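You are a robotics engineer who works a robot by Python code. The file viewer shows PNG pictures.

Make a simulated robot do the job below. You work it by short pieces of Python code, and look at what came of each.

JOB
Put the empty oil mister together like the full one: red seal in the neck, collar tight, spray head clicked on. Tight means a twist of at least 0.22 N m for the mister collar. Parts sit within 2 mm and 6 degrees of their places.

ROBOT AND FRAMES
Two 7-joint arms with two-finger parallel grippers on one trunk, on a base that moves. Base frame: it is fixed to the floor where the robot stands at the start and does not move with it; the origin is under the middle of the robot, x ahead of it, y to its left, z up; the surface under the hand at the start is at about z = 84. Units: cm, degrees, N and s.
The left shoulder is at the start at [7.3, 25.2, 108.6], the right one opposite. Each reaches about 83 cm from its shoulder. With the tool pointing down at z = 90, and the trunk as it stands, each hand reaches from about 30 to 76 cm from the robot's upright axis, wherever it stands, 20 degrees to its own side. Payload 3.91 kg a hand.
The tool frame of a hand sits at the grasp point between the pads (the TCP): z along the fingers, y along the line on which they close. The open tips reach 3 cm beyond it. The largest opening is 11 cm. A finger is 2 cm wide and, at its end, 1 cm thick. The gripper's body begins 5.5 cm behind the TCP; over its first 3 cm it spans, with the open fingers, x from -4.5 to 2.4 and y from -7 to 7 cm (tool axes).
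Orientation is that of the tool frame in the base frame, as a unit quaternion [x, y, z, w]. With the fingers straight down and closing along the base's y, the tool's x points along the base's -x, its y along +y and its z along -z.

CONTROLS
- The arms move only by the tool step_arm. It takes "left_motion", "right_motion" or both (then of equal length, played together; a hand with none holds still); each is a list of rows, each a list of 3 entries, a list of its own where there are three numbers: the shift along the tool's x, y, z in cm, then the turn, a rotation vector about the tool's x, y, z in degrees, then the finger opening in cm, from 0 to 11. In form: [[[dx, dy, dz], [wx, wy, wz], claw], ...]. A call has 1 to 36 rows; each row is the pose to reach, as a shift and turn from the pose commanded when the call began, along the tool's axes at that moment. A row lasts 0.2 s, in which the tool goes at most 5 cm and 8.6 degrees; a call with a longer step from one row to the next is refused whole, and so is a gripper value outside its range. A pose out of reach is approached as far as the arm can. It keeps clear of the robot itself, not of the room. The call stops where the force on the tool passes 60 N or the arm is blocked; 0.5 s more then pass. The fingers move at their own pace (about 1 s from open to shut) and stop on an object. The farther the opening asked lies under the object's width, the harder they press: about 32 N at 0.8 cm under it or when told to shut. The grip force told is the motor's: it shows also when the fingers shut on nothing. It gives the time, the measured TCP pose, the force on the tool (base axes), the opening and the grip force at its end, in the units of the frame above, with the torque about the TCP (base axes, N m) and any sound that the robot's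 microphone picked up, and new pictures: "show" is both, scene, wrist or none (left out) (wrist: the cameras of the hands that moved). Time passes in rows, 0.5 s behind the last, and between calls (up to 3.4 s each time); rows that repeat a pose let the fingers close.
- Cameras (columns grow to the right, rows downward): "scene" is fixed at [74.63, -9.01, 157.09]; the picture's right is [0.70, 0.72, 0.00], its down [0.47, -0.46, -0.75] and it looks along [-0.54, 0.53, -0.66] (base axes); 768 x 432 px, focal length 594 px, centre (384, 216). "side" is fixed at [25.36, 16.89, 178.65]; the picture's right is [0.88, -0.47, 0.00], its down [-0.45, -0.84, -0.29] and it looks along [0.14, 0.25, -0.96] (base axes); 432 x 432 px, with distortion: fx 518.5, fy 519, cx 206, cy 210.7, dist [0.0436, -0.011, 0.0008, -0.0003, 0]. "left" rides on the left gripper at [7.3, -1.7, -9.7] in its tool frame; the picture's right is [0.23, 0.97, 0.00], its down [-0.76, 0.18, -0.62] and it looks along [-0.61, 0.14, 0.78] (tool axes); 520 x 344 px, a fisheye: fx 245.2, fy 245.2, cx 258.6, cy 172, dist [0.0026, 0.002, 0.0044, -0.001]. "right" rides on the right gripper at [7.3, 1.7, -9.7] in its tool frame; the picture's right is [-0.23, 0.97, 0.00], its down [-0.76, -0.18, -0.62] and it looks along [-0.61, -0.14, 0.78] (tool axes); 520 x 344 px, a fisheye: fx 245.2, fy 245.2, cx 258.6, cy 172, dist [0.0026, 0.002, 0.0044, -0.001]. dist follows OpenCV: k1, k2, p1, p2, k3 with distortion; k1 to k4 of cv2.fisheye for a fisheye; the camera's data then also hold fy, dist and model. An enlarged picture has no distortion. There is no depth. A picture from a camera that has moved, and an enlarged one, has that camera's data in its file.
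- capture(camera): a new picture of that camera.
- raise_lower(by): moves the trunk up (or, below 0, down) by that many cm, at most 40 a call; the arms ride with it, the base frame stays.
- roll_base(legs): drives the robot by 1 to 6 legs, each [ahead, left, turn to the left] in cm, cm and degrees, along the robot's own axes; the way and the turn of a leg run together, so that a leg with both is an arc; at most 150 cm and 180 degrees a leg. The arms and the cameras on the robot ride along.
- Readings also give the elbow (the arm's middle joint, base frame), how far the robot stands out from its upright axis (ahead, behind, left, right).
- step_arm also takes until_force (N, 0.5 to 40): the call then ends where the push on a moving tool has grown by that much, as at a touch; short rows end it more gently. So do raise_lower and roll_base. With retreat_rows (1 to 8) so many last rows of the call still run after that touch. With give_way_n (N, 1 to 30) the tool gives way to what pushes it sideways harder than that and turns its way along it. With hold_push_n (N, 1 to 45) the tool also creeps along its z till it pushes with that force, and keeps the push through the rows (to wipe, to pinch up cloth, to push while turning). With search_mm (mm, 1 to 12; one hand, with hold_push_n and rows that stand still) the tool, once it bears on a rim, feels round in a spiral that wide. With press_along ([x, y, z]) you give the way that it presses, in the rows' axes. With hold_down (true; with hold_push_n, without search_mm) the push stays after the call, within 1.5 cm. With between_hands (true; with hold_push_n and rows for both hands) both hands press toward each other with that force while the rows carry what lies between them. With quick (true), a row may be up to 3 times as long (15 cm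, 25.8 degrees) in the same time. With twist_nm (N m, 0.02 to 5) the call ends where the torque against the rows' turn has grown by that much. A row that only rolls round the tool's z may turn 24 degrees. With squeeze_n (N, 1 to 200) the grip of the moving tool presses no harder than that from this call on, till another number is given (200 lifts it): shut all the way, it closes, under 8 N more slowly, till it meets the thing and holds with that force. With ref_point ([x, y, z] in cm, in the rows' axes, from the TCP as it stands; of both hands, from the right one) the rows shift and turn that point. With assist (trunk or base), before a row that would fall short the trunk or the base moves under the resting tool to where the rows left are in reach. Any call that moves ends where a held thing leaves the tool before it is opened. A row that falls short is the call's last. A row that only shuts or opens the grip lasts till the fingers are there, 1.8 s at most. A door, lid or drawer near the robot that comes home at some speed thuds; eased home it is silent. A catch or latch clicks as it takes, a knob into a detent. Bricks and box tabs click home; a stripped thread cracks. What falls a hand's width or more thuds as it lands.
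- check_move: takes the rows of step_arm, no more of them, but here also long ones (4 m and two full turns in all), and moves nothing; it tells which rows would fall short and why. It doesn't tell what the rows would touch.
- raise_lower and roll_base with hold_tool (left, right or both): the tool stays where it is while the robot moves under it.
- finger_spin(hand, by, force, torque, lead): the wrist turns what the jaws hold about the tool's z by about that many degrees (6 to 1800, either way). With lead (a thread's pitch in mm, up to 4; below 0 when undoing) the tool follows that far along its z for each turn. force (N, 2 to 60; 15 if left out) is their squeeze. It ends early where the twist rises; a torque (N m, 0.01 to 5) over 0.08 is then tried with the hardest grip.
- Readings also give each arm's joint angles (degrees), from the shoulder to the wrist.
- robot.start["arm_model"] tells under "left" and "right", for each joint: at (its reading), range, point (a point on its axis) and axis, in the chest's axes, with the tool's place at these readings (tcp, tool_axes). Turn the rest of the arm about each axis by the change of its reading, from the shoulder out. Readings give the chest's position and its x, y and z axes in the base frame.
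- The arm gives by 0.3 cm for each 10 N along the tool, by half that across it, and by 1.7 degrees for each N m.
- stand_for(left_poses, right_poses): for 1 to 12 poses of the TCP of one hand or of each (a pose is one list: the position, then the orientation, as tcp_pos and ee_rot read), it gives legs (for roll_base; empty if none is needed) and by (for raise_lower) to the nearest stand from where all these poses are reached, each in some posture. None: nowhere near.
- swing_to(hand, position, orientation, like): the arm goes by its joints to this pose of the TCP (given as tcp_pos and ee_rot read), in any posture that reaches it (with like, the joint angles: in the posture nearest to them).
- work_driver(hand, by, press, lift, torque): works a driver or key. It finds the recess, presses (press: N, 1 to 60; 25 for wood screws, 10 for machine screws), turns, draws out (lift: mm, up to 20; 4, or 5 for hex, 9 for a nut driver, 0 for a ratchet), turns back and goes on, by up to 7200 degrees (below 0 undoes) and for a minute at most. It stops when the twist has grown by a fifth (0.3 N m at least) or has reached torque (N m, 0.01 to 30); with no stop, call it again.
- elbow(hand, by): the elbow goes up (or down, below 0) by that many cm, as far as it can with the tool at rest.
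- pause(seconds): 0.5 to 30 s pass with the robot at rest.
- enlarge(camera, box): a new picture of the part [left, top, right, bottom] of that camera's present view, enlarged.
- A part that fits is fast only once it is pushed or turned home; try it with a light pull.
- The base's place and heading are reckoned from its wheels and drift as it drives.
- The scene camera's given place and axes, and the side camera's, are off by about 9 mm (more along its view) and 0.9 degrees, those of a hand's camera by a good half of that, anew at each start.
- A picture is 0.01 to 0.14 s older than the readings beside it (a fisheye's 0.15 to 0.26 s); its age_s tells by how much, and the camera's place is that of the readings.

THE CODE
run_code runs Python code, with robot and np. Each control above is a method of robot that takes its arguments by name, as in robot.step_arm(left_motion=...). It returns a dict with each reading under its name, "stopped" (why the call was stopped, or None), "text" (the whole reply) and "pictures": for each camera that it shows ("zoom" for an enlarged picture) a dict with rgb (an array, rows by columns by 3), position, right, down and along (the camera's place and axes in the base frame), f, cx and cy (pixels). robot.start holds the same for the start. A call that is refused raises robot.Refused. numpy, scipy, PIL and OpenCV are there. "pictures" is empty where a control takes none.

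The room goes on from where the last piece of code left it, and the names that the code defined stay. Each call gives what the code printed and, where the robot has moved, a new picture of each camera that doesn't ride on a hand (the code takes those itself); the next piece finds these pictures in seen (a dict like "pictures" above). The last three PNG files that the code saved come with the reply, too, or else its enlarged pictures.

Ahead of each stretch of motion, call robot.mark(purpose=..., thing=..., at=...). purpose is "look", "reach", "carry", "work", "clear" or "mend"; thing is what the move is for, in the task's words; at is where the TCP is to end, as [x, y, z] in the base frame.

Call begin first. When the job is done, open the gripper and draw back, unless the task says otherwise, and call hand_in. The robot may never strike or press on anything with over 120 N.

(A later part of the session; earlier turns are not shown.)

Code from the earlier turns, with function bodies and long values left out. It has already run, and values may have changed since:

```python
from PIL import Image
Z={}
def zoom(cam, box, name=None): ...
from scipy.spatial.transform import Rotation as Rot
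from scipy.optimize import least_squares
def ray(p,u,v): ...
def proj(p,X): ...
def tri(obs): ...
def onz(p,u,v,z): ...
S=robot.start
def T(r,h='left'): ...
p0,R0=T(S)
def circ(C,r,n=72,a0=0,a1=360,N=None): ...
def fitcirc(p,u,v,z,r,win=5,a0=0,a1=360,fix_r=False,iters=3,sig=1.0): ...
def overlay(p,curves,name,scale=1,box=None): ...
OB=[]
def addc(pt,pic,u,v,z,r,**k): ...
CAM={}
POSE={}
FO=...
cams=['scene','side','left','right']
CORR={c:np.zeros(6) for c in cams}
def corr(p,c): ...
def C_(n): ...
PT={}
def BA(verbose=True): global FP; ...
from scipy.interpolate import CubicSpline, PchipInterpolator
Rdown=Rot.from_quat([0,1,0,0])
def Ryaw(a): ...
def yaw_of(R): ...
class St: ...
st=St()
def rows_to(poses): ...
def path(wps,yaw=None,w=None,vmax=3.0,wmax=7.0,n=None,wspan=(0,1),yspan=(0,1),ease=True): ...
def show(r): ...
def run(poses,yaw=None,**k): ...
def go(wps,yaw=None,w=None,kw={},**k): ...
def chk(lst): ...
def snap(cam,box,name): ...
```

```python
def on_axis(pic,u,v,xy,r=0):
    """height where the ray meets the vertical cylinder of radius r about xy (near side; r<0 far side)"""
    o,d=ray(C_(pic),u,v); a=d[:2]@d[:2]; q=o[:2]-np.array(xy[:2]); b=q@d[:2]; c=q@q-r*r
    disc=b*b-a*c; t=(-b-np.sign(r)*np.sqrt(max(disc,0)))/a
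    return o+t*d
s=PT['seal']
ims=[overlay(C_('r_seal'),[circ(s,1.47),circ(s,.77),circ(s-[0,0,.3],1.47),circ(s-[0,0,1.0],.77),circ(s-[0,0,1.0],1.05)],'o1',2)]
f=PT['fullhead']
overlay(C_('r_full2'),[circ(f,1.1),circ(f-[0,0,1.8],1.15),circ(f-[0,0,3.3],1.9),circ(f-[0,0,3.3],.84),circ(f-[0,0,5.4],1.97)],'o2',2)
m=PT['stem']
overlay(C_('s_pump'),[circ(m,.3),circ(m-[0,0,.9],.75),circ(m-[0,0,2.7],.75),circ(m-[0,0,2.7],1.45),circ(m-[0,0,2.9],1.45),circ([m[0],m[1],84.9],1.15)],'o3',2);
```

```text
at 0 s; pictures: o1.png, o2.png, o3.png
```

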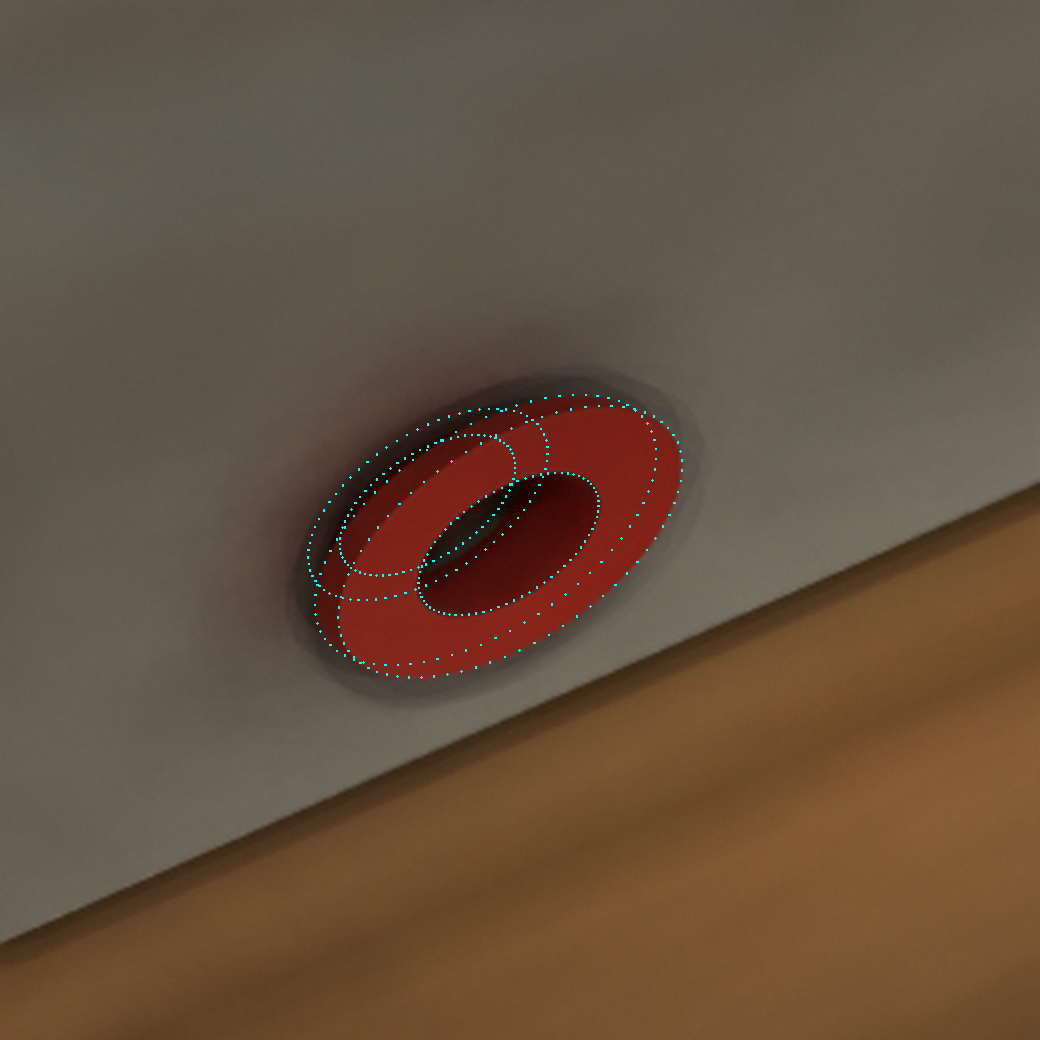

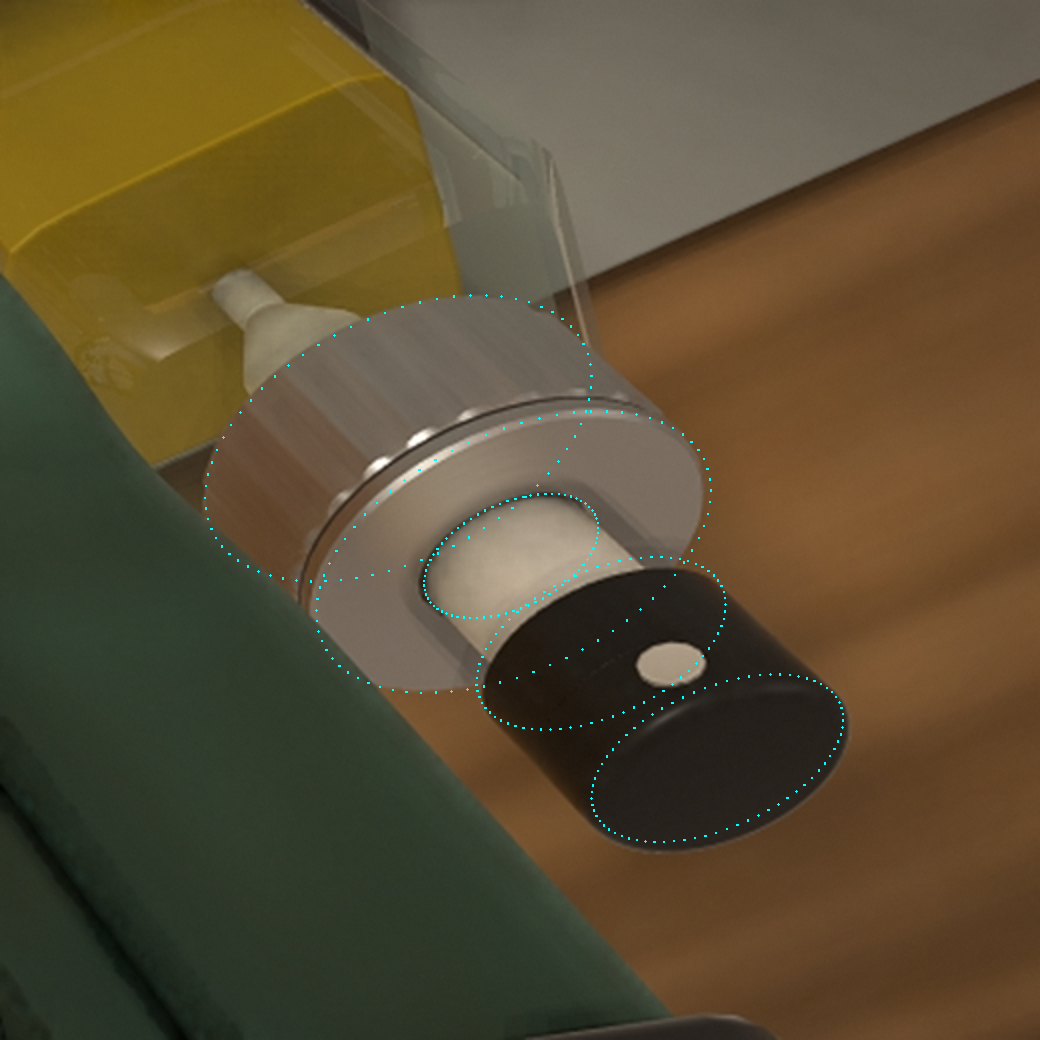

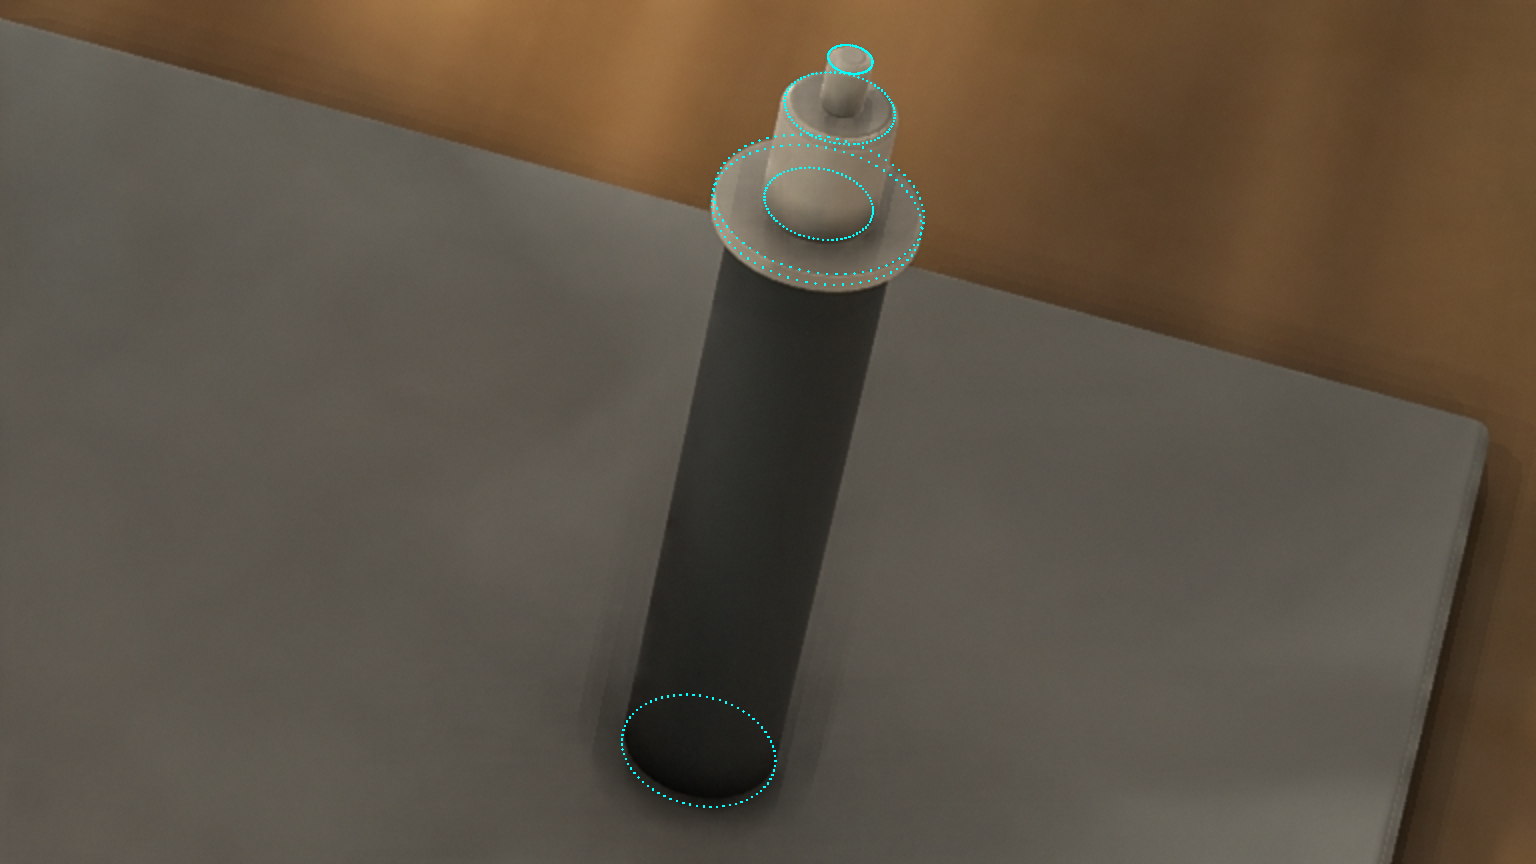

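```python
robot.mark(purpose='reach',thing='red seal',at=[53.8,42.7,88.5])
r=go([[45,40.8,111],[52.6,42.5,99.5],[53.8,42.7,92.5]],yaw=0,w=5.0,vmax=4.0)
def box_at(cam,X,half,aspect=1):
    p=robot.capture(camera=cam)['pictures'][cam]; q=corr(p,CORR[cam]); u,v=proj(q,X)[0]
    return [u-half*aspect,v-half,u+half*aspect,v+half]
def look(cam,X,half,name):
    b=box_at(cam,X,half,16/9 if cam=='scene' else 1)
    return snap(cam,b,name)
pl=robot.capture(camera='left')['pictures']['left']; Image.fromarray(pl['rgb']).resize((1040,688),Image.LANCZOS).save('l.png')
p,R=T(r); print(R.inv().apply(pl['position']-p))
look('left',PT['seal']+[0,0,1.5],60,'l1_seal')
look('scene',PT['seal']+[0,0,2],45,'s1_seal');
```

```text
t 3.6 tcp [53.78 42.58 92.39] yaw 0.11 z [-0.002 -0.006 -1.   ] F [0.4, 0.1, -0.4] M [0.01, 0.0, -0.01] w 5.0 g 0.1 stopped None
  joints [-14.4, 133.5, 23.1, 89.2, 123.7, -63.7, 16.8] elbow [26.28, 48.43, 123.66] base [-0.2, 0.11, -0.1] chest [5.62, 0.03, 109.65]
[ 7.103 -1.574 -9.737]
at 4 s; pictures: scene, side, l.png, l1_seal.png, s1_seal.png
```

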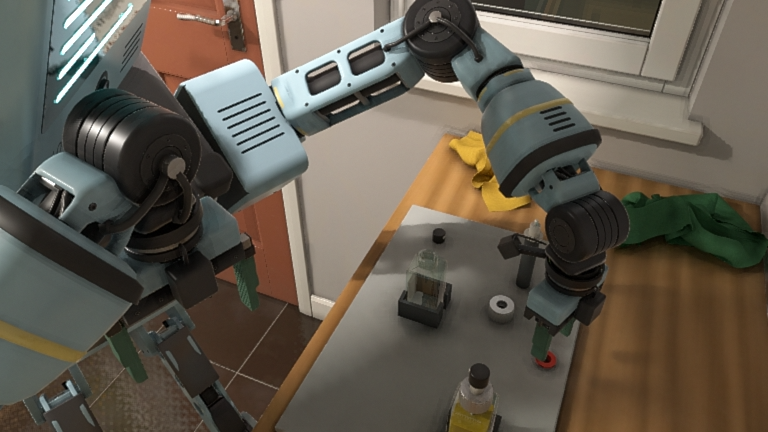

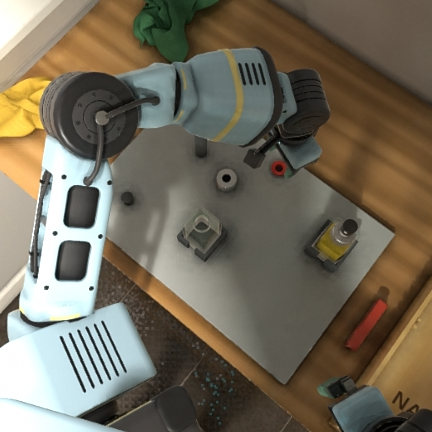

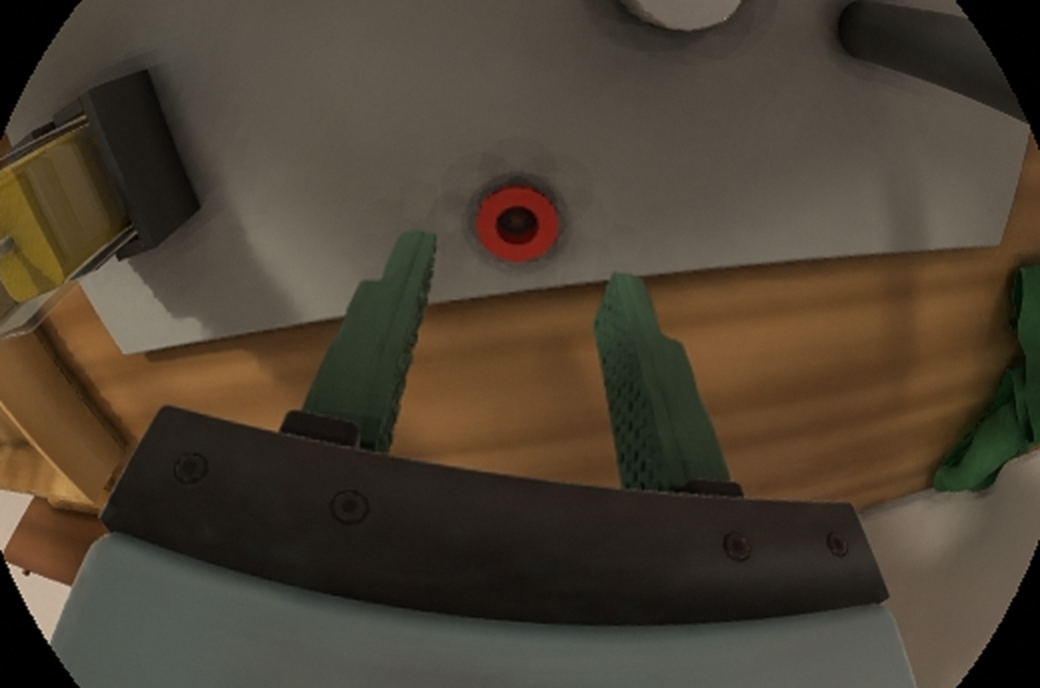

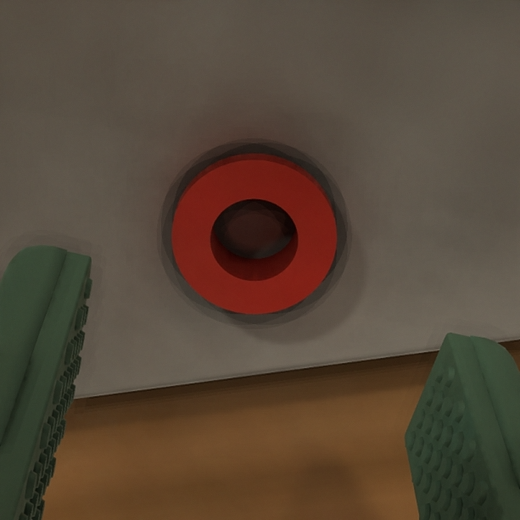

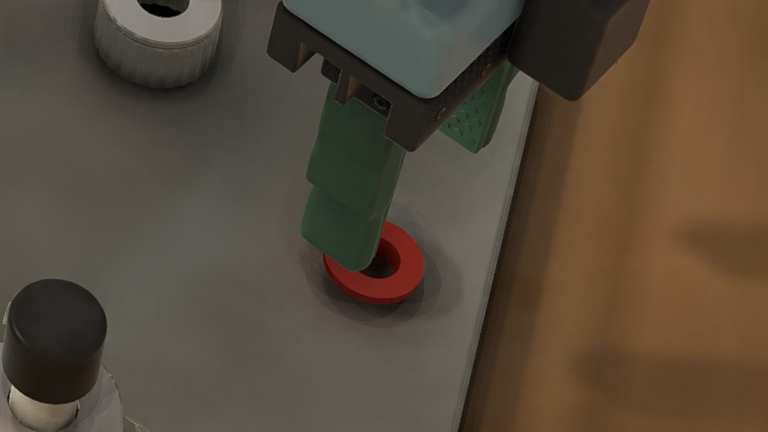

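```python
al=np.array([-0.607,0.142,0.7817]); al/=np.linalg.norm(al); rt=np.array([al[1],-al[0],0]); rt/=np.linalg.norm(rt); dn=np.cross(al,rt)
MN=np.stack([rt,dn,al],1); CN=np.array([7.3,-1.7,-9.7]); print(MN.T)
def tool_from_cam(p):
    R=Rot.from_matrix(np.stack([p['right'],p['down'],p['along']],1)@MN.T); return p['position']-R.apply(CN),R
for n in ('l_f1','l1_seal'):
    p,R=tool_from_cam(Z[n]); print(n,p,yaw_of(R),R.apply([0,0,1]), 'reading',POSE[n][0],POSE[n][1].apply([0,0,1]))
print('cmd',st.p,st.R.apply([0,0,1]))
def fk(r):
    m=S['arm_model']['left']; q=np.array(r['left_joint angles'])-m['at']
    p=np.array(m['tcp'],float); R=Rot.from_matrix(np.array(m['tool_axes']).T)
    for i in range(6,-1,-1):
        a=np.array(m['axis'][i]); Ri=Rot.from_rotvec(a/np.linalg.norm(a)*np.radians(q[i])); o=np.array(m['point'][i])
        p=o+Ri.apply(p-o); R=Ri*R
    Cm=np.array(r['chest axes']).T
    return np.array(r['chest position'])+Cm@p, Rot.from_matrix(Cm)*R
for rr in (S,st.r):
    p,R=fk(rr); print('fk',p,yaw_of(R),R.apply([0,0,1]))
print(st.r['text'])
```

```text
[[ 0.228  0.974  0.   ]
 [-0.761  0.178 -0.623]
 [-0.607  0.142  0.782]]
l_f1 [ 28.749  36.966 120.509] 0.04761585469807963 [ 0.    -0.001 -1.   ] reading [ 28.63  36.96 120.63] [ 0.002  0.    -1.   ]
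l1_seal [53.99  42.71  92.435] 0.06332458496783902 [-0.001 -0.005 -1.   ] reading [53.78 42.58 92.39] [-0.002 -0.006 -1.   ]
cmd [53.8 42.7 92.5] [ 0.  0. -1.]
fk [ 28.697  37.012 120.503] 0.06235370151427519 [ 0. -0. -1.]
fk [53.846 42.664 92.308] 0.11105565905536535 [-0.002 -0.006 -1.   ]
time: 3.6
left_tcp_pos: [53.78, 42.58, 92.39]
left_ee_rot: [-0.001, 1.0, -0.003, -0.001]
left_wrist_force: [0.4, 0.1, -0.4]
left_moment: [0.01, 0.0, -0.01]
left_width: 5.0
left_grasp_force: 0.1
left_joint angles: [-14.4, 133.5, 23.1, 89.2, 123.7, -63.7, 16.8]
left_elbow: [26.28, 48.43, 123.66]
right_tcp_pos: [36.53, 2.26, 114.13]
right_ee_rot: [0.0, 1.0, 0.001, 0.0]
right_wrist_force: [0.1, -0.1, 0.3]
right_moment: [-0.02, 0.0, -0.01]
right_width: 10.97
right_grasp_force: 0.1
right_joint angles: [136.6, 4.4, -62.6, 97.0, 111.1, -115.1, 101.2]
right_elbow: [39.28, -25.06, 118.92]
left joints allow a turn about the tool's z of: [190.0, -160.0]
trunk travel left (down, up): [-35.0, 16.4]
robot x, y, heading: [-0.2, 0.11, -0.1]
stands out: [58.7, 30.6, 56.1, 32.2]
chest position: [5.62, 0.03, 109.65]
chest axes: [[0.86, 0.0, -0.5102], [0.0, 1.0, 0.0], [0.5102, 0.0, 0.86]]
at 4 s; pictures: none, as the robot has not moved
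```

```python
def toolnow():
    return tool_from_cam(robot.capture(camera='left')['pictures']['left'])
pa,Ra=tool_from_cam(Z['l_f1']); pb,Rb=tool_from_cam(Z['l1_seal'])
for n in POSE:
    POSE[n]=(pb,Rb,5.0) if n in('l1_seal','s1_seal') else (pa,Ra,10.97)
def snap(cam,box,name):
    r=robot.enlarge(camera=cam, box=[int(round(b)) for b in box]); p=r['pictures']['zoom']
    Z[name]=p; CAM[name]=cam; POSE[name]=(*toolnow(),st.r['left_width']); Image.fromarray(p['rgb']).save(name+'.png'); return p
def addc(pt,pic,z,r,uv=None,s=0.7,**k):
    q=C_(pic)
    if uv is None: uv=proj(q,PT[pt])[0]
    uv,rr,C,e=fitcirc(q,uv[0],uv[1],z,r,**k); print(pt,pic,uv,round(rr,3),C,round(e,2))
    OB[:]=[o for o in OB if not(o[0]==pt and o[1]==pic)]
    OB.append((pt,pic,uv[0],uv[1],s)); return C,rr
addc('seal','l1_seal',85.88,0.77,uv=(254,240),win=4)
print(fitcirc(C_('l1_seal'),254,237,85.88,1.47,win=3))
FO+=[(1,-1,'l1_seal',91,257),(1,1,'l1_seal',448,334),(-1,1,'l1_seal',405,438),(-1,1,'s1_seal',475,153)]
BA()
```

```text
seal l1_seal [254.237 241.149] 0.773 [53.868 42.592 85.88 ] 0.2
(array([254.227, 239.743]), np.float64(1.4683980718219782), array([53.843, 42.586, 85.88 ]), 0.6533518506490487)
cloth [26.703 64.325 83.953] [0.085 0.171 0.266]
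collar [43.884 45.128 87.22 ] [0.038 0.043 0.142]
fullhead [ 54.15   25.08  100.628] [0.155 0.11  0.274]
head [25.949 50.682 86.931] [0.068 0.102 0.2  ]
matc [15.963 54.553 84.946] [0.109 0.173 0.294]
neck [34.747 37.634 96.245] [0.064 0.067 0.167]
seal [53.932 42.582 85.905] [0.044 0.023 0.14 ]
stem [42.587 52.783 98.856] [0.049 0.067 0.136]
{'scene': array([-0.117,  0.032, -0.228,  0.167, -0.401, -0.074]), 'side': array([-0.295,  0.056,  0.505, -0.034, -0.341,  0.016]), 'left': array([-0.021, -0.296,  0.375, -0.401, -0.25 , -0.121]), 'right': array([-0.075, -0.374, -0.364,  0.421,  0.103, -0.391])} [0.951 0.065 2.951]
[-0.1  0.1 -0.1  0.2 -0.2  0.2 -0.  -0.2 -0.1 -0.   0.2 -0.6 -0.1 -0.1
  0.  -0.  -0.1 -0.2 -0.1  0.1  0.   0.   0.4  0.4 -0.1  0.5  0.1 -0.2
  0.4  0.2  0.2 -0.2 -0.4  0.4 -0.7  0.   0.   0.8 -0.1 -0.  -0.1  0.2
  0.1 -0.  -0.1 -0.1  0.  -0.  -0.  -0.1  0.1  0.1 -0.4 -0.2  0.1 -0.
 -0.1  0.   0.1 -0.3  0.6  0.3 -0.1 -0.5 -0.2  0.2  0.3  0.2 -0.1 -0.2
 -0.  -0.4  0.8 -0.4 -0.2  0.1 -0.3  0.3 -0.7 -0.1 -0.6  0.1  0.6 -0.1
 -0.6  0.  -0.1 -1.   0.8 -1.2 -0.8 -0.4 -0.2 -1.2 -0.8  1.3  0.3 -1.2
 -0.5  0.2 -0.5]
at 4 s; pictures: none, as the robot has not moved
```

```python
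st.p=st.p+(pa-p0)
def err():
    p,R=toolnow(); return p-st.p
def show(r):
    p,R=toolnow(); z=R.apply([0,0,1])
    print('t',r['time'],'tool',p,'cmd',st.p,'read',r['left_tcp_pos'],'yaw %.2f'%yaw_of(R),'z',z,'\n  F',r['left_wrist_force'],'M',r['left_moment'],'w',r['left_width'],'g',r['left_grasp_force'],'stopped',r['stopped'])
    print('  joints',r['left_joint angles'],'elbow',r['left_elbow'])
    for l in r['text'].split('\n'):
        if not l.startswith(('time','left_','right_','trunk','robot x','stands','chest')): print('  >',l)
def run(poses,yaw=None,**k):
    r=robot.step_arm(left_motion=rows_to(poses),**k)
    st.r=r; st.w=poses[-1][2]
    if r['stopped'] or any(x in k for x in('hold_push_n','give_way_n')):
        st.p,st.R=toolnow(); y=yaw_of(st.R); ref=st.yaw if yaw is None else yaw; st.yaw=ref+((y-ref+180)%360-180)
    else:
        st.p,st.R=poses[-1][0],poses[-1][1]
        if yaw is not None: st.yaw=yaw
    show(r); return r
e=err(); print(e)
tgt=np.array([53.93+0.0,42.58+0.015,88.42])-e
poses,y=path([tgt],w=4.2,vmax=1.5)
r=run(poses,y)
look('left',PT['seal'],50,'l2_seal')
look('scene',PT['seal']+[0,0,1],36,'s2_seal');
```

```text
[0.071 0.004 0.057]
t 4.9 tool [53.895 42.599 88.447] cmd [53.859 42.591 88.363] read [53.77, 42.56, 88.27] yaw 0.11 z [-0.002 -0.004 -1.   ] 
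  F [0.1, -0.4, 0.2] M [-0.01, -0.01, -0.01] w 4.18 g 0.0 stopped None
  joints [-19.0, 133.4, 23.0, 89.7, 121.9, -58.9, 17.9] elbow [27.11, 48.93, 121.85]
  > left joints allow a turn about the tool's z of: [190.0, -160.0]
at 5 s; pictures: scene, side, l2_seal.png, s2_seal.png
```

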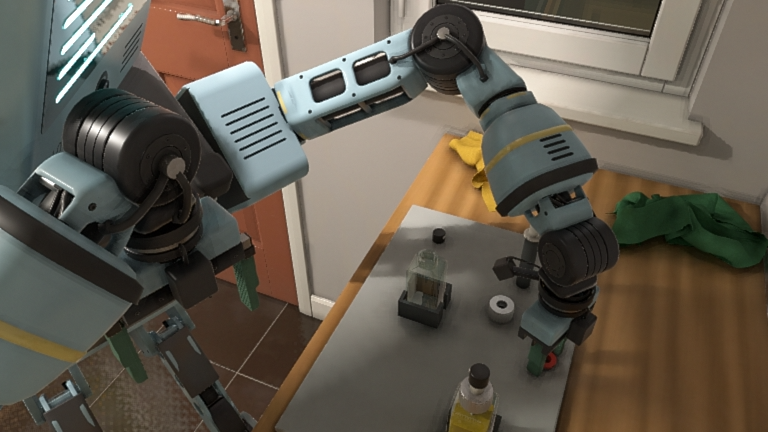

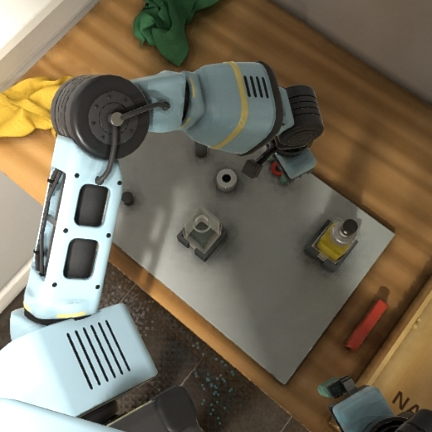

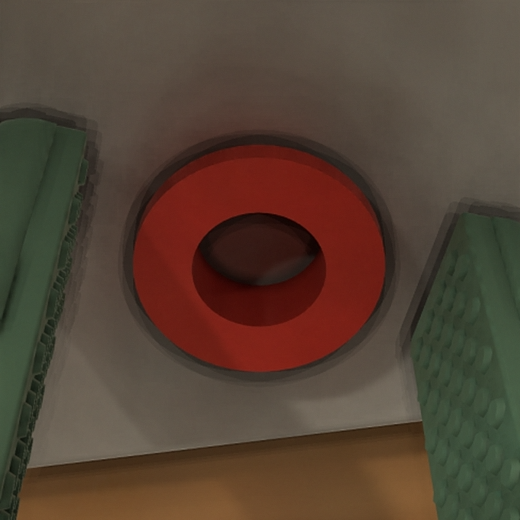

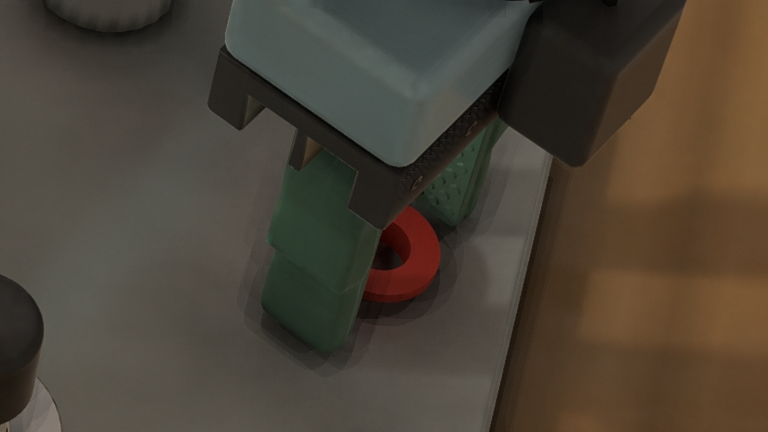

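```python
addc('seal','l2_seal',85.9,0.77,win=4)
FO+=[(1,-1,'l2_seal',87,131),(1,1,'l2_seal',467,212),(-1,1,'l2_seal',410,345),(-1,1,'s2_seal',454,228)]
BA()
p,R=toolnow(); print('seal in tool',R.inv().apply(PT['seal']-p))
```

```text
seal l2_seal [258.967 271.617] 0.769 [53.993 42.615 85.9  ] 0.06
cloth [26.789 64.256 84.104] [0.073 0.151 0.239]
collar [43.898 45.127 87.331] [0.03  0.036 0.119]
fullhead [ 54.131  25.128 100.683] [0.152 0.107 0.268]
head [26.021 50.66  87.049] [0.057 0.092 0.18 ]
matc [16.088 54.505 85.089] [0.086 0.158 0.271]
neck [34.776 37.65  96.318] [0.061 0.065 0.161]
seal [53.916 42.586 86.025] [0.031 0.017 0.114]
stem [42.595 52.749 98.944] [0.045 0.06  0.125]
{'scene': array([-0.203,  0.005, -0.072,  0.168, -0.323, -0.127]), 'side': array([-0.303,  0.067,  0.69 ,  0.005, -0.322,  0.018]), 'left': array([-0.036, -0.323,  0.456, -0.496, -0.223, -0.081]), 'right': array([-0.001, -0.381, -0.342,  0.398,  0.144, -0.355])} [0.948 0.043 2.942]
[-0.3 -0.1 -0.1  0.2 -0.3  0.1  0.  -0.3 -0.1 -0.1  0.2 -0.6 -0.1 -0.1
  0.   0.  -0.1 -0.2 -0.1  0.1  0.1 -0.   0.4  0.3  0.   0.4  0.  -0.1
  0.3  0.2  0.3 -0.1 -0.3  0.4 -0.7  0.1 -0.   0.8 -0.1 -0.  -0.1  0.1
  0.1 -0.1 -0.1 -0.1 -0.   0.   0.   0.   0.9  1.6 -0.5 -0.6 -0.7 -0.3
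 -0.1  0.   0.5 -0.1  0.6 -0.4  0.7  0.1 -0.3 -0.4 -0.4  0.2  0.5  0.2
 -0.1 -0.3 -0.  -0.4  0.5  0.7  0.4  0.6 -1.4 -0.   0.1 -0.5  1.1 -0.1
 -0.4  0.  -0.1  0.3 -0.6 -0.2 -0.6  0.1  0.9  0.  -0.6  0.  -0.1 -1.1
  0.9 -1.5 -0.7 -0.2 -0.  -1.3 -0.7  1.2  0.4 -1.1 -0.5 -0.1 -0.6]
seal in tool [-0.027 -0.005  2.423]
at 5 s; pictures: none, as the robot has not moved
```

```python
q=st.p+[0.02,0,0.08]
r=run([(q,st.R,3.6),(q,st.R,0.0),(q,st.R,0.0)],squeeze_n=14)
look('left',PT['seal'],50,'l3_seal')
look('scene',PT['seal']+[0,0,1],36,'s3_seal');
```

```text
t 6.3 tool [53.83  42.604 88.534] cmd [53.879 42.591 88.443] read [53.73, 42.54, 88.55] yaw 0.10 z [-0.002 -0.002 -1.   ] 
  F [-0.4, 0.4, 0.0] M [0.0, -0.01, -0.04] w 2.82 g 12.1 stopped None
  joints [-18.8, 133.4, 22.9, 89.9, 121.7, -59.0, 18.1] elbow [26.97, 48.28, 122.28]
  > left joints allow a turn about the tool's z of: [190.0, -160.0]
at 6 s; pictures: scene, side, l3_seal.png, s3_seal.png
```

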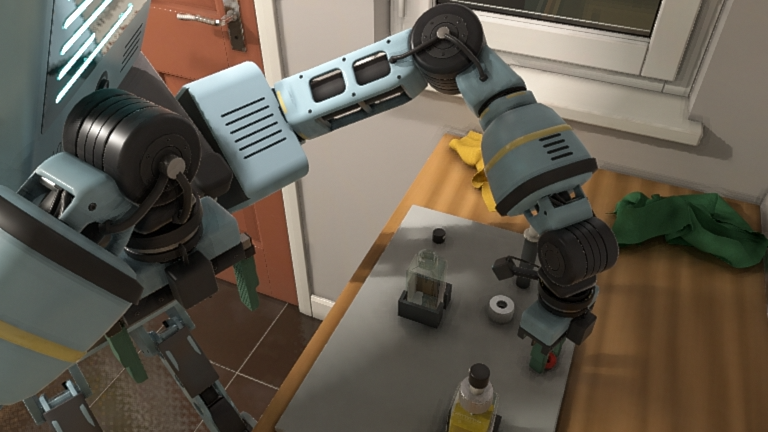

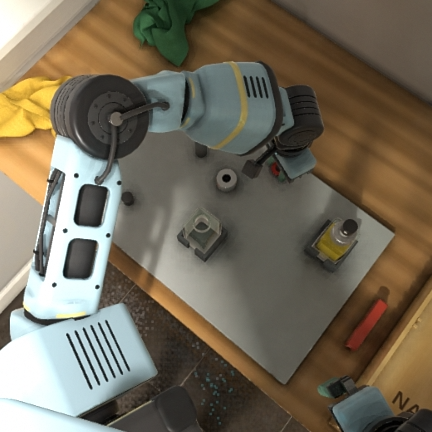

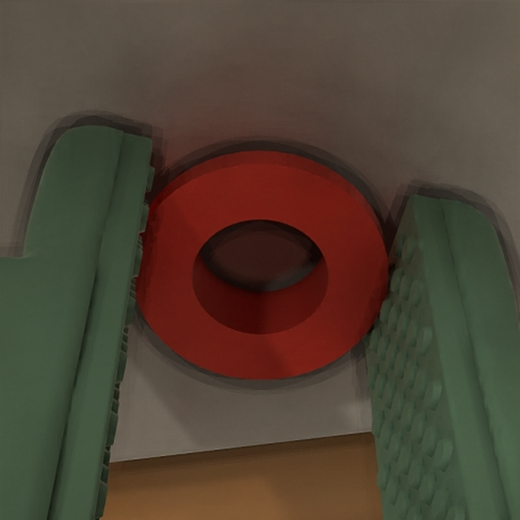

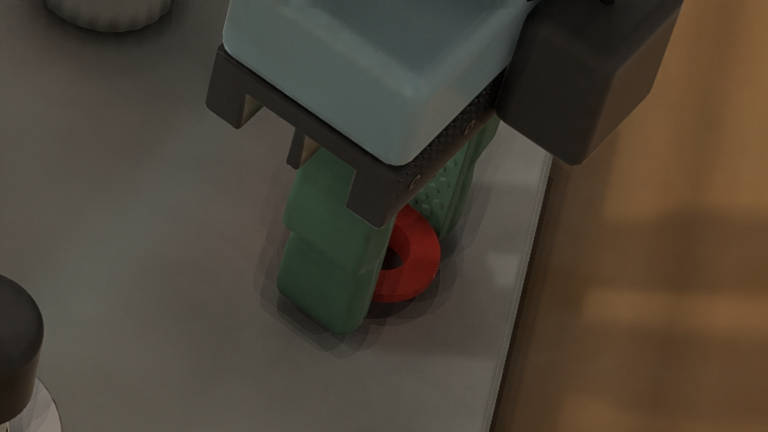

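```python
robot.mark(purpose='carry',thing='red seal',at=[34.8,37.65,99.2])
r=go([[53.3,42.45,93],[47,40.8,102],[38,38.4,104.3],[34.78,37.65,103.3]],yaw=-45,vmax=3.5,yspan=(0.2,1))
look('left',[34.78,37.65,98.3],60,'l4')
look('scene',[34.78,37.65,98.3],36,'s4');
```

```text
t 9.4 tool [ 34.691  37.537 103.4  ] cmd [ 34.78  37.65 103.3 ] read [34.49, 37.68, 103.45] yaw -45.02 z [-0.003 -0.    -1.   ] 
  F [-0.2, -0.1, 0.6] M [0.01, 0.02, 0.0] w 2.82 g 12.4 stopped None
  joints [31.8, 110.4, 16.3, 129.1, 116.7, -90.0, -3.2] elbow [10.04, 56.04, 121.31]
  > left joints allow a turn about the tool's z of: [170.0, -200.0]
at 9 s; pictures: scene, side, l4.png, s4.png
```

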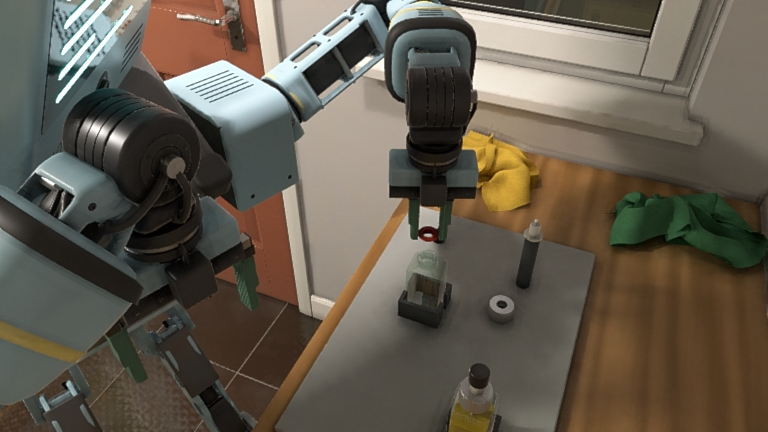

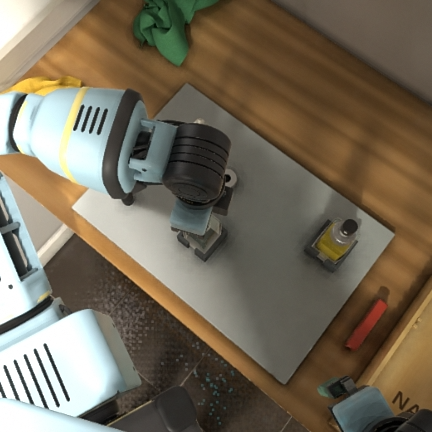

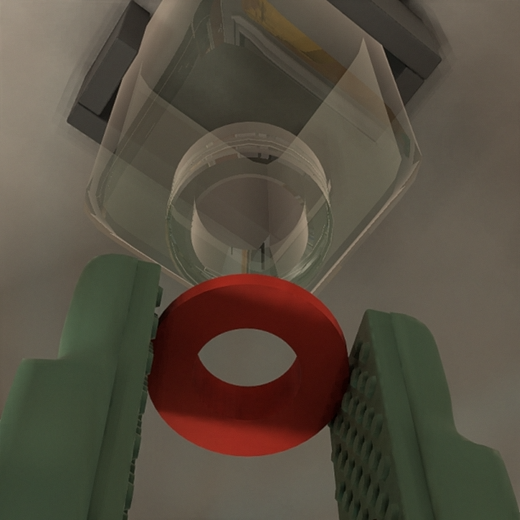

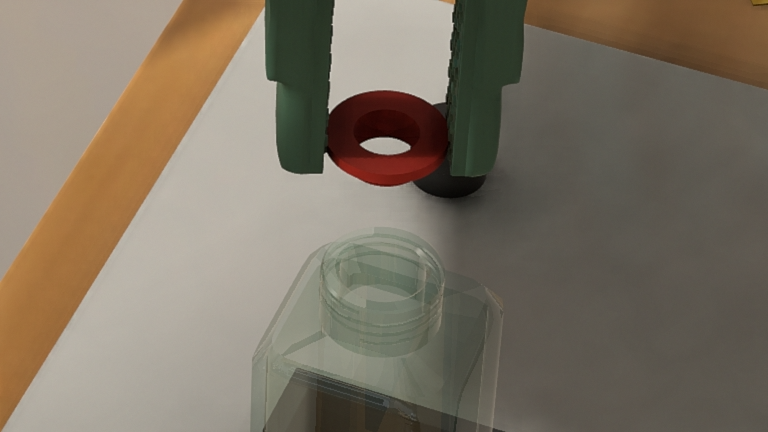

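```python
p3,R3,_=POSE['l3_seal']; 
uv,rr,C,e=fitcirc(C_('l3_seal'),260,278,86.025,0.77,win=4); seal_t=R3.inv().apply(C-p3); print(seal_t,rr)
p,R=toolnow(); sc=p+R.apply(seal_t); print(sc)
n=PT['neck']
cur=[circ(sc,1.47),circ(sc,.77),circ(sc-[0,0,.3],1.47),circ(sc-[0,0,.8],.77),circ(n,1.5),circ(n,1.08),circ(n-[0,0,1.8],1.5)]
overlay(C_('l4'),cur,'o1',2); overlay(C_('s4'),cur,'o2',3,box=[250,60,530,380]);
```

```text
[-0.266  0.007  2.509] 0.7799148665571746
[ 34.876  37.353 100.891]
at 9 s; pictures: o1.png, o2.png
```

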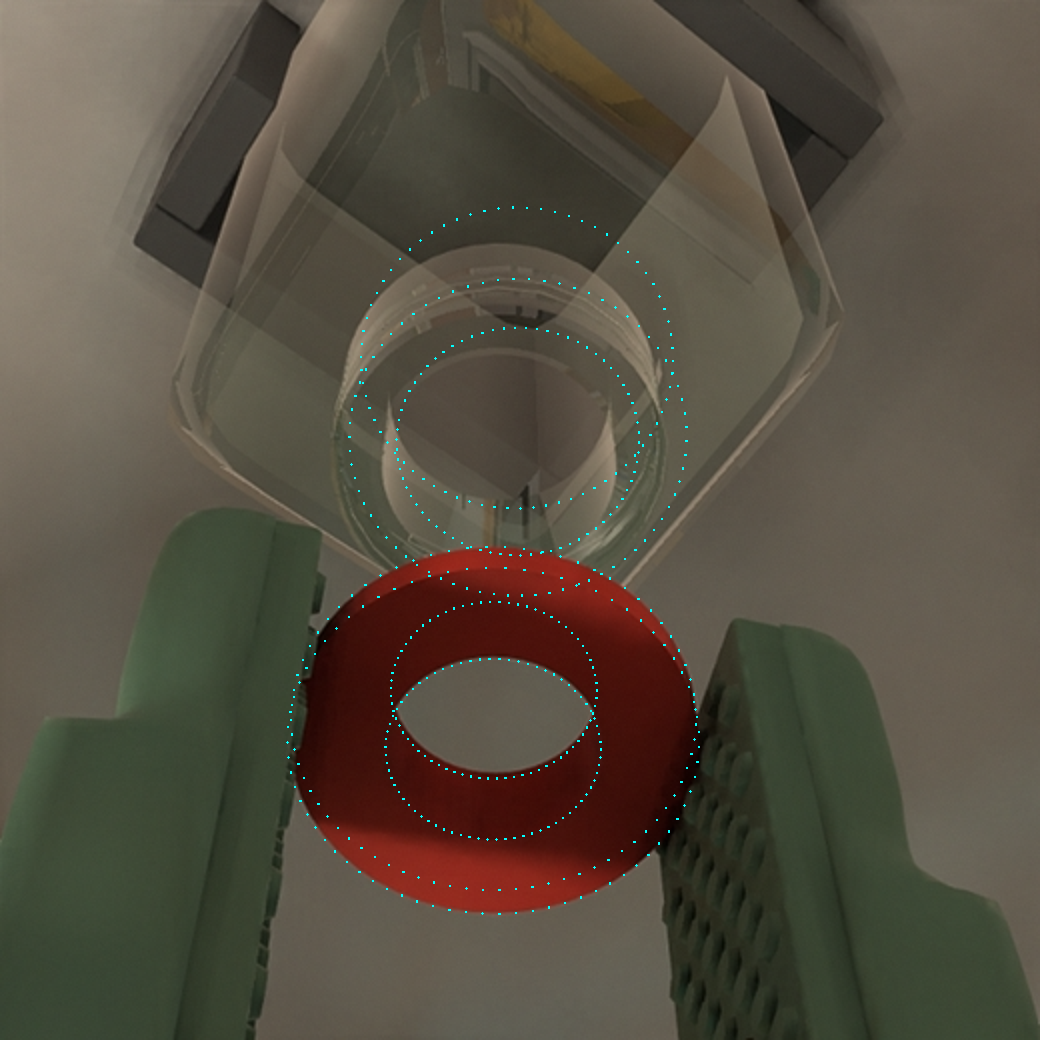

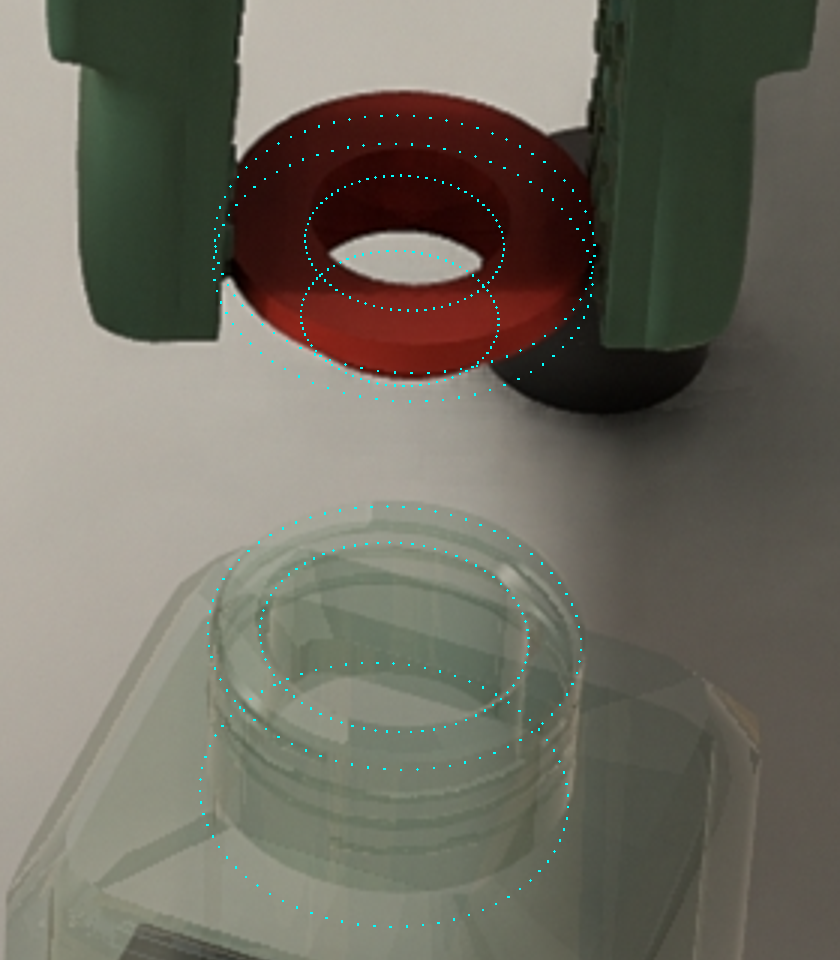

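```python
# richer adjustment: per-pose corrections and circle radii
RAD=[]  # (radius name, point, picture, r/dist, sigma_px)
def posekey(pic): return tuple(np.round(POSE[pic][0],3))
PC={}; RR={}
def applypose(pic,pc):
    p,R,w=POSE[pic]; return p+pc[:3], Rot.from_rotvec(np.radians(pc[3:]))*R
def camof(pic,cc,pc):
    q=corr(Z[pic],cc)
    if CAM[pic]=='left':
        p=POSE[pic][0]; D=Rot.from_rotvec(np.radians(pc[3:]))
        q['position']=p+pc[:3]+D.apply(q['position']-p)
        for k in('right','down','along'): q[k]=D.apply(q[k])
    return q
def C_(n): return camof(n,CORR[CAM[n]],PC.get(posekey(n),np.zeros(6)))
def tool_(n): return applypose(n,PC.get(posekey(n),np.zeros(6)))
def addc(pt,pic,z,r,uv=None,s=0.7,rn=None,**k):
    q=C_(pic)
    if uv is None: uv=proj(q,PT[pt])[0]
    uv,rr,C,e=fitcirc(q,uv[0],uv[1],z,r,**k); print(pt,pic,uv,round(rr,3),C,round(e,2))
    OB[:]=[o for o in OB if not(o[0]==pt and o[1]==pic)]
    OB.append((pt,pic,uv[0],uv[1],s))
    if rn:
        RAD[:]=[o for o in RAD if not(o[0]==rn and o[1]==pt and o[2]==pic)]
        RAD.append((rn,pt,pic,rr/np.linalg.norm(C-q['position']),0.4)); RR.setdefault(rn,rr)
    return C,rr
def BA(verbose=True,resid=False):
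    global FP
    names=sorted({o[0] for o in OB}); pics=sorted({o[1] for o in OB}|{o[2] for o in FO})
    keys=sorted({posekey(n) for n in pics if CAM[n]=='left'}|{posekey(o[2]) for o in FO}); rn=sorted({o[0] for o in RAD})
    X0=[PT[n] if n in PT else tri([(C_(o[1]),o[2],o[3]) for o in OB if o[0]==n])[0] for n in names]
    x0=np.concatenate([np.concatenate([CORR[c] for c in cams]),FP,np.concatenate(X0)]+[PC.get(k,np.zeros(6)) for k in keys]+[[RR[k] for k in rn]])
    i1=27+3*len(names); i2=i1+6*len(keys); lab=[]
    def res(x):
        cc={c:x[6*i:6*i+6] for i,c in enumerate(cams)}; fp=x[24:27]; X=dict(zip(names,x[27:i1].reshape(-1,3)))
        P=dict(zip(keys,x[i1:i2].reshape(-1,6))); rr=dict(zip(rn,x[i2:]))
        pc={n:camof(n,cc[CAM[n]],P.get(posekey(n),np.zeros(6))) for n in pics}
        out=[]; lab.clear()
        for n,pic,u,v,s in OB: out+=list((proj(pc[pic],X[n])[0]-[u,v])/s); lab.extend([(n,pic)]*2)
        for sx,sy,pic,u,v in FO:
            p,R=applypose(pic,P[posekey(pic)]); w=POSE[pic][2]
            out+=list((proj(pc[pic],p+R.apply([sx*fp[0],sy*(w/2+fp[1]),fp[2]]))[0]-[u,v])/(4 if CAM[pic]=='left' else 2)); lab.extend([('f',sx,sy,pic)]*2)
        for k,n,pic,a,s in RAD: out.append((rr[k]/np.linalg.norm(X[n]-pc[pic]['position'])-a)*pc[pic]['f']/s); lab.append(('r',k,pic))
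        for c in cams:
            k=1 if c in('scene','side') else 0.6
            out+=list(cc[c][:3]/(np.array([.5,.5,.8])*k))+list(cc[c][3:]/(0.55*k)); lab.extend([c]*6)
        for k in keys: out+=list(P[k]/[.08,.08,.08,.08,.08,.08]); lab.extend([k]*6)
        out+=list((fp-[1,0.05,3])/[.1,.1,.1]); lab.extend(['fp']*3)
        return np.array(out)
    o=least_squares(res,x0,loss='soft_l1',f_scale=2)
    for i,c in enumerate(cams): CORR[c]=o.x[6*i:6*i+6]
    FP=o.x[24:27]
    for k,v in zip(keys,o.x[i1:i2].reshape(-1,6)): PC[k]=v
    for k,v in zip(rn,o.x[i2:]): RR[k]=v
    cov=np.linalg.inv(o.jac.T@o.jac); sd=np.sqrt(np.diag(cov))
    BA.cov=cov; BA.idx={n:27+3*i for i,n in enumerate(names)}
    for i,n in enumerate(names):
        PT[n]=o.x[27+3*i:30+3*i]
        if verbose: print(n,PT[n],sd[27+3*i:30+3*i])
    if verbose: print(CORR['left'],FP,RR); [print([float(a) for a in k],PC[k]) for k in keys]
    print('big',[(l,round(float(f),1)) for l,f in zip(lab,o.fun) if abs(f)>2])
def diff(a,b):
    i,j=BA.idx[a],BA.idx[b]; c=BA.cov; v=c[i:i+3,i:i+3]+c[j:j+3,j:j+3]-c[i:i+3,j:j+3]-c[j:j+3,i:i+3]
    print(a,'-',b,PT[a]-PT[b],'+-',np.sqrt(np.diag(v))); return PT[a]-PT[b]
addc('seal','l1_seal',86.0,0.77,win=4,rn='seal_in')
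addc('seal','l2_seal',86.0,0.77,win=4,rn='seal_in')
Cn,rn_=addc('neck','l4',96.3,1.04,uv=(250,229.5),win=3,s=1.5)
Cs,rs=addc('seal4','l4',100.9,1.47,uv=(247,372),win=3,a0=-130,a1=30,fix_r=True)
Cs2,rs2=addc('seal4','s4',101.0,1.47,uv=(387,133),win=3)
overlay(C_('l4'),[circ(Cn,rn_),circ(Cn,1.47),circ(Cn-[0,0,1.4],1.47),circ(Cn-[0,0,1.4],rn_),circ(Cs,1.47)],'o1',2)
n=PT['neck']
overlay(C_('s4'),[circ(Cs2,rs2),circ(Cs2-[0,0,.3],rs2),circ(Cs2-[0,0,.8],.77),circ(Cs2,.77),circ(n,1.47),circ(n,1.04),circ(n-[0,0,1.4],1.47)],'o2',3,box=[250,60,530,380]);
```

```text
seal l1_seal [254.249 241.147] 0.758 [53.911 42.573 86.   ] 0.21
seal l2_seal [258.966 271.636] 0.758 [53.937 42.595 86.   ] 0.02
neck l4 [249.594 231.597] 1.072 [34.836 37.418 96.3  ] 0.6
seal4 l4 [247.727 375.451] 1.47 [ 34.868  37.376 100.9  ] 0.25
seal4 s4 [387.354 131.983] 1.447 [ 34.785  37.528 101.   ] 0.24
at 9 s; pictures: o1.png, o2.png
```

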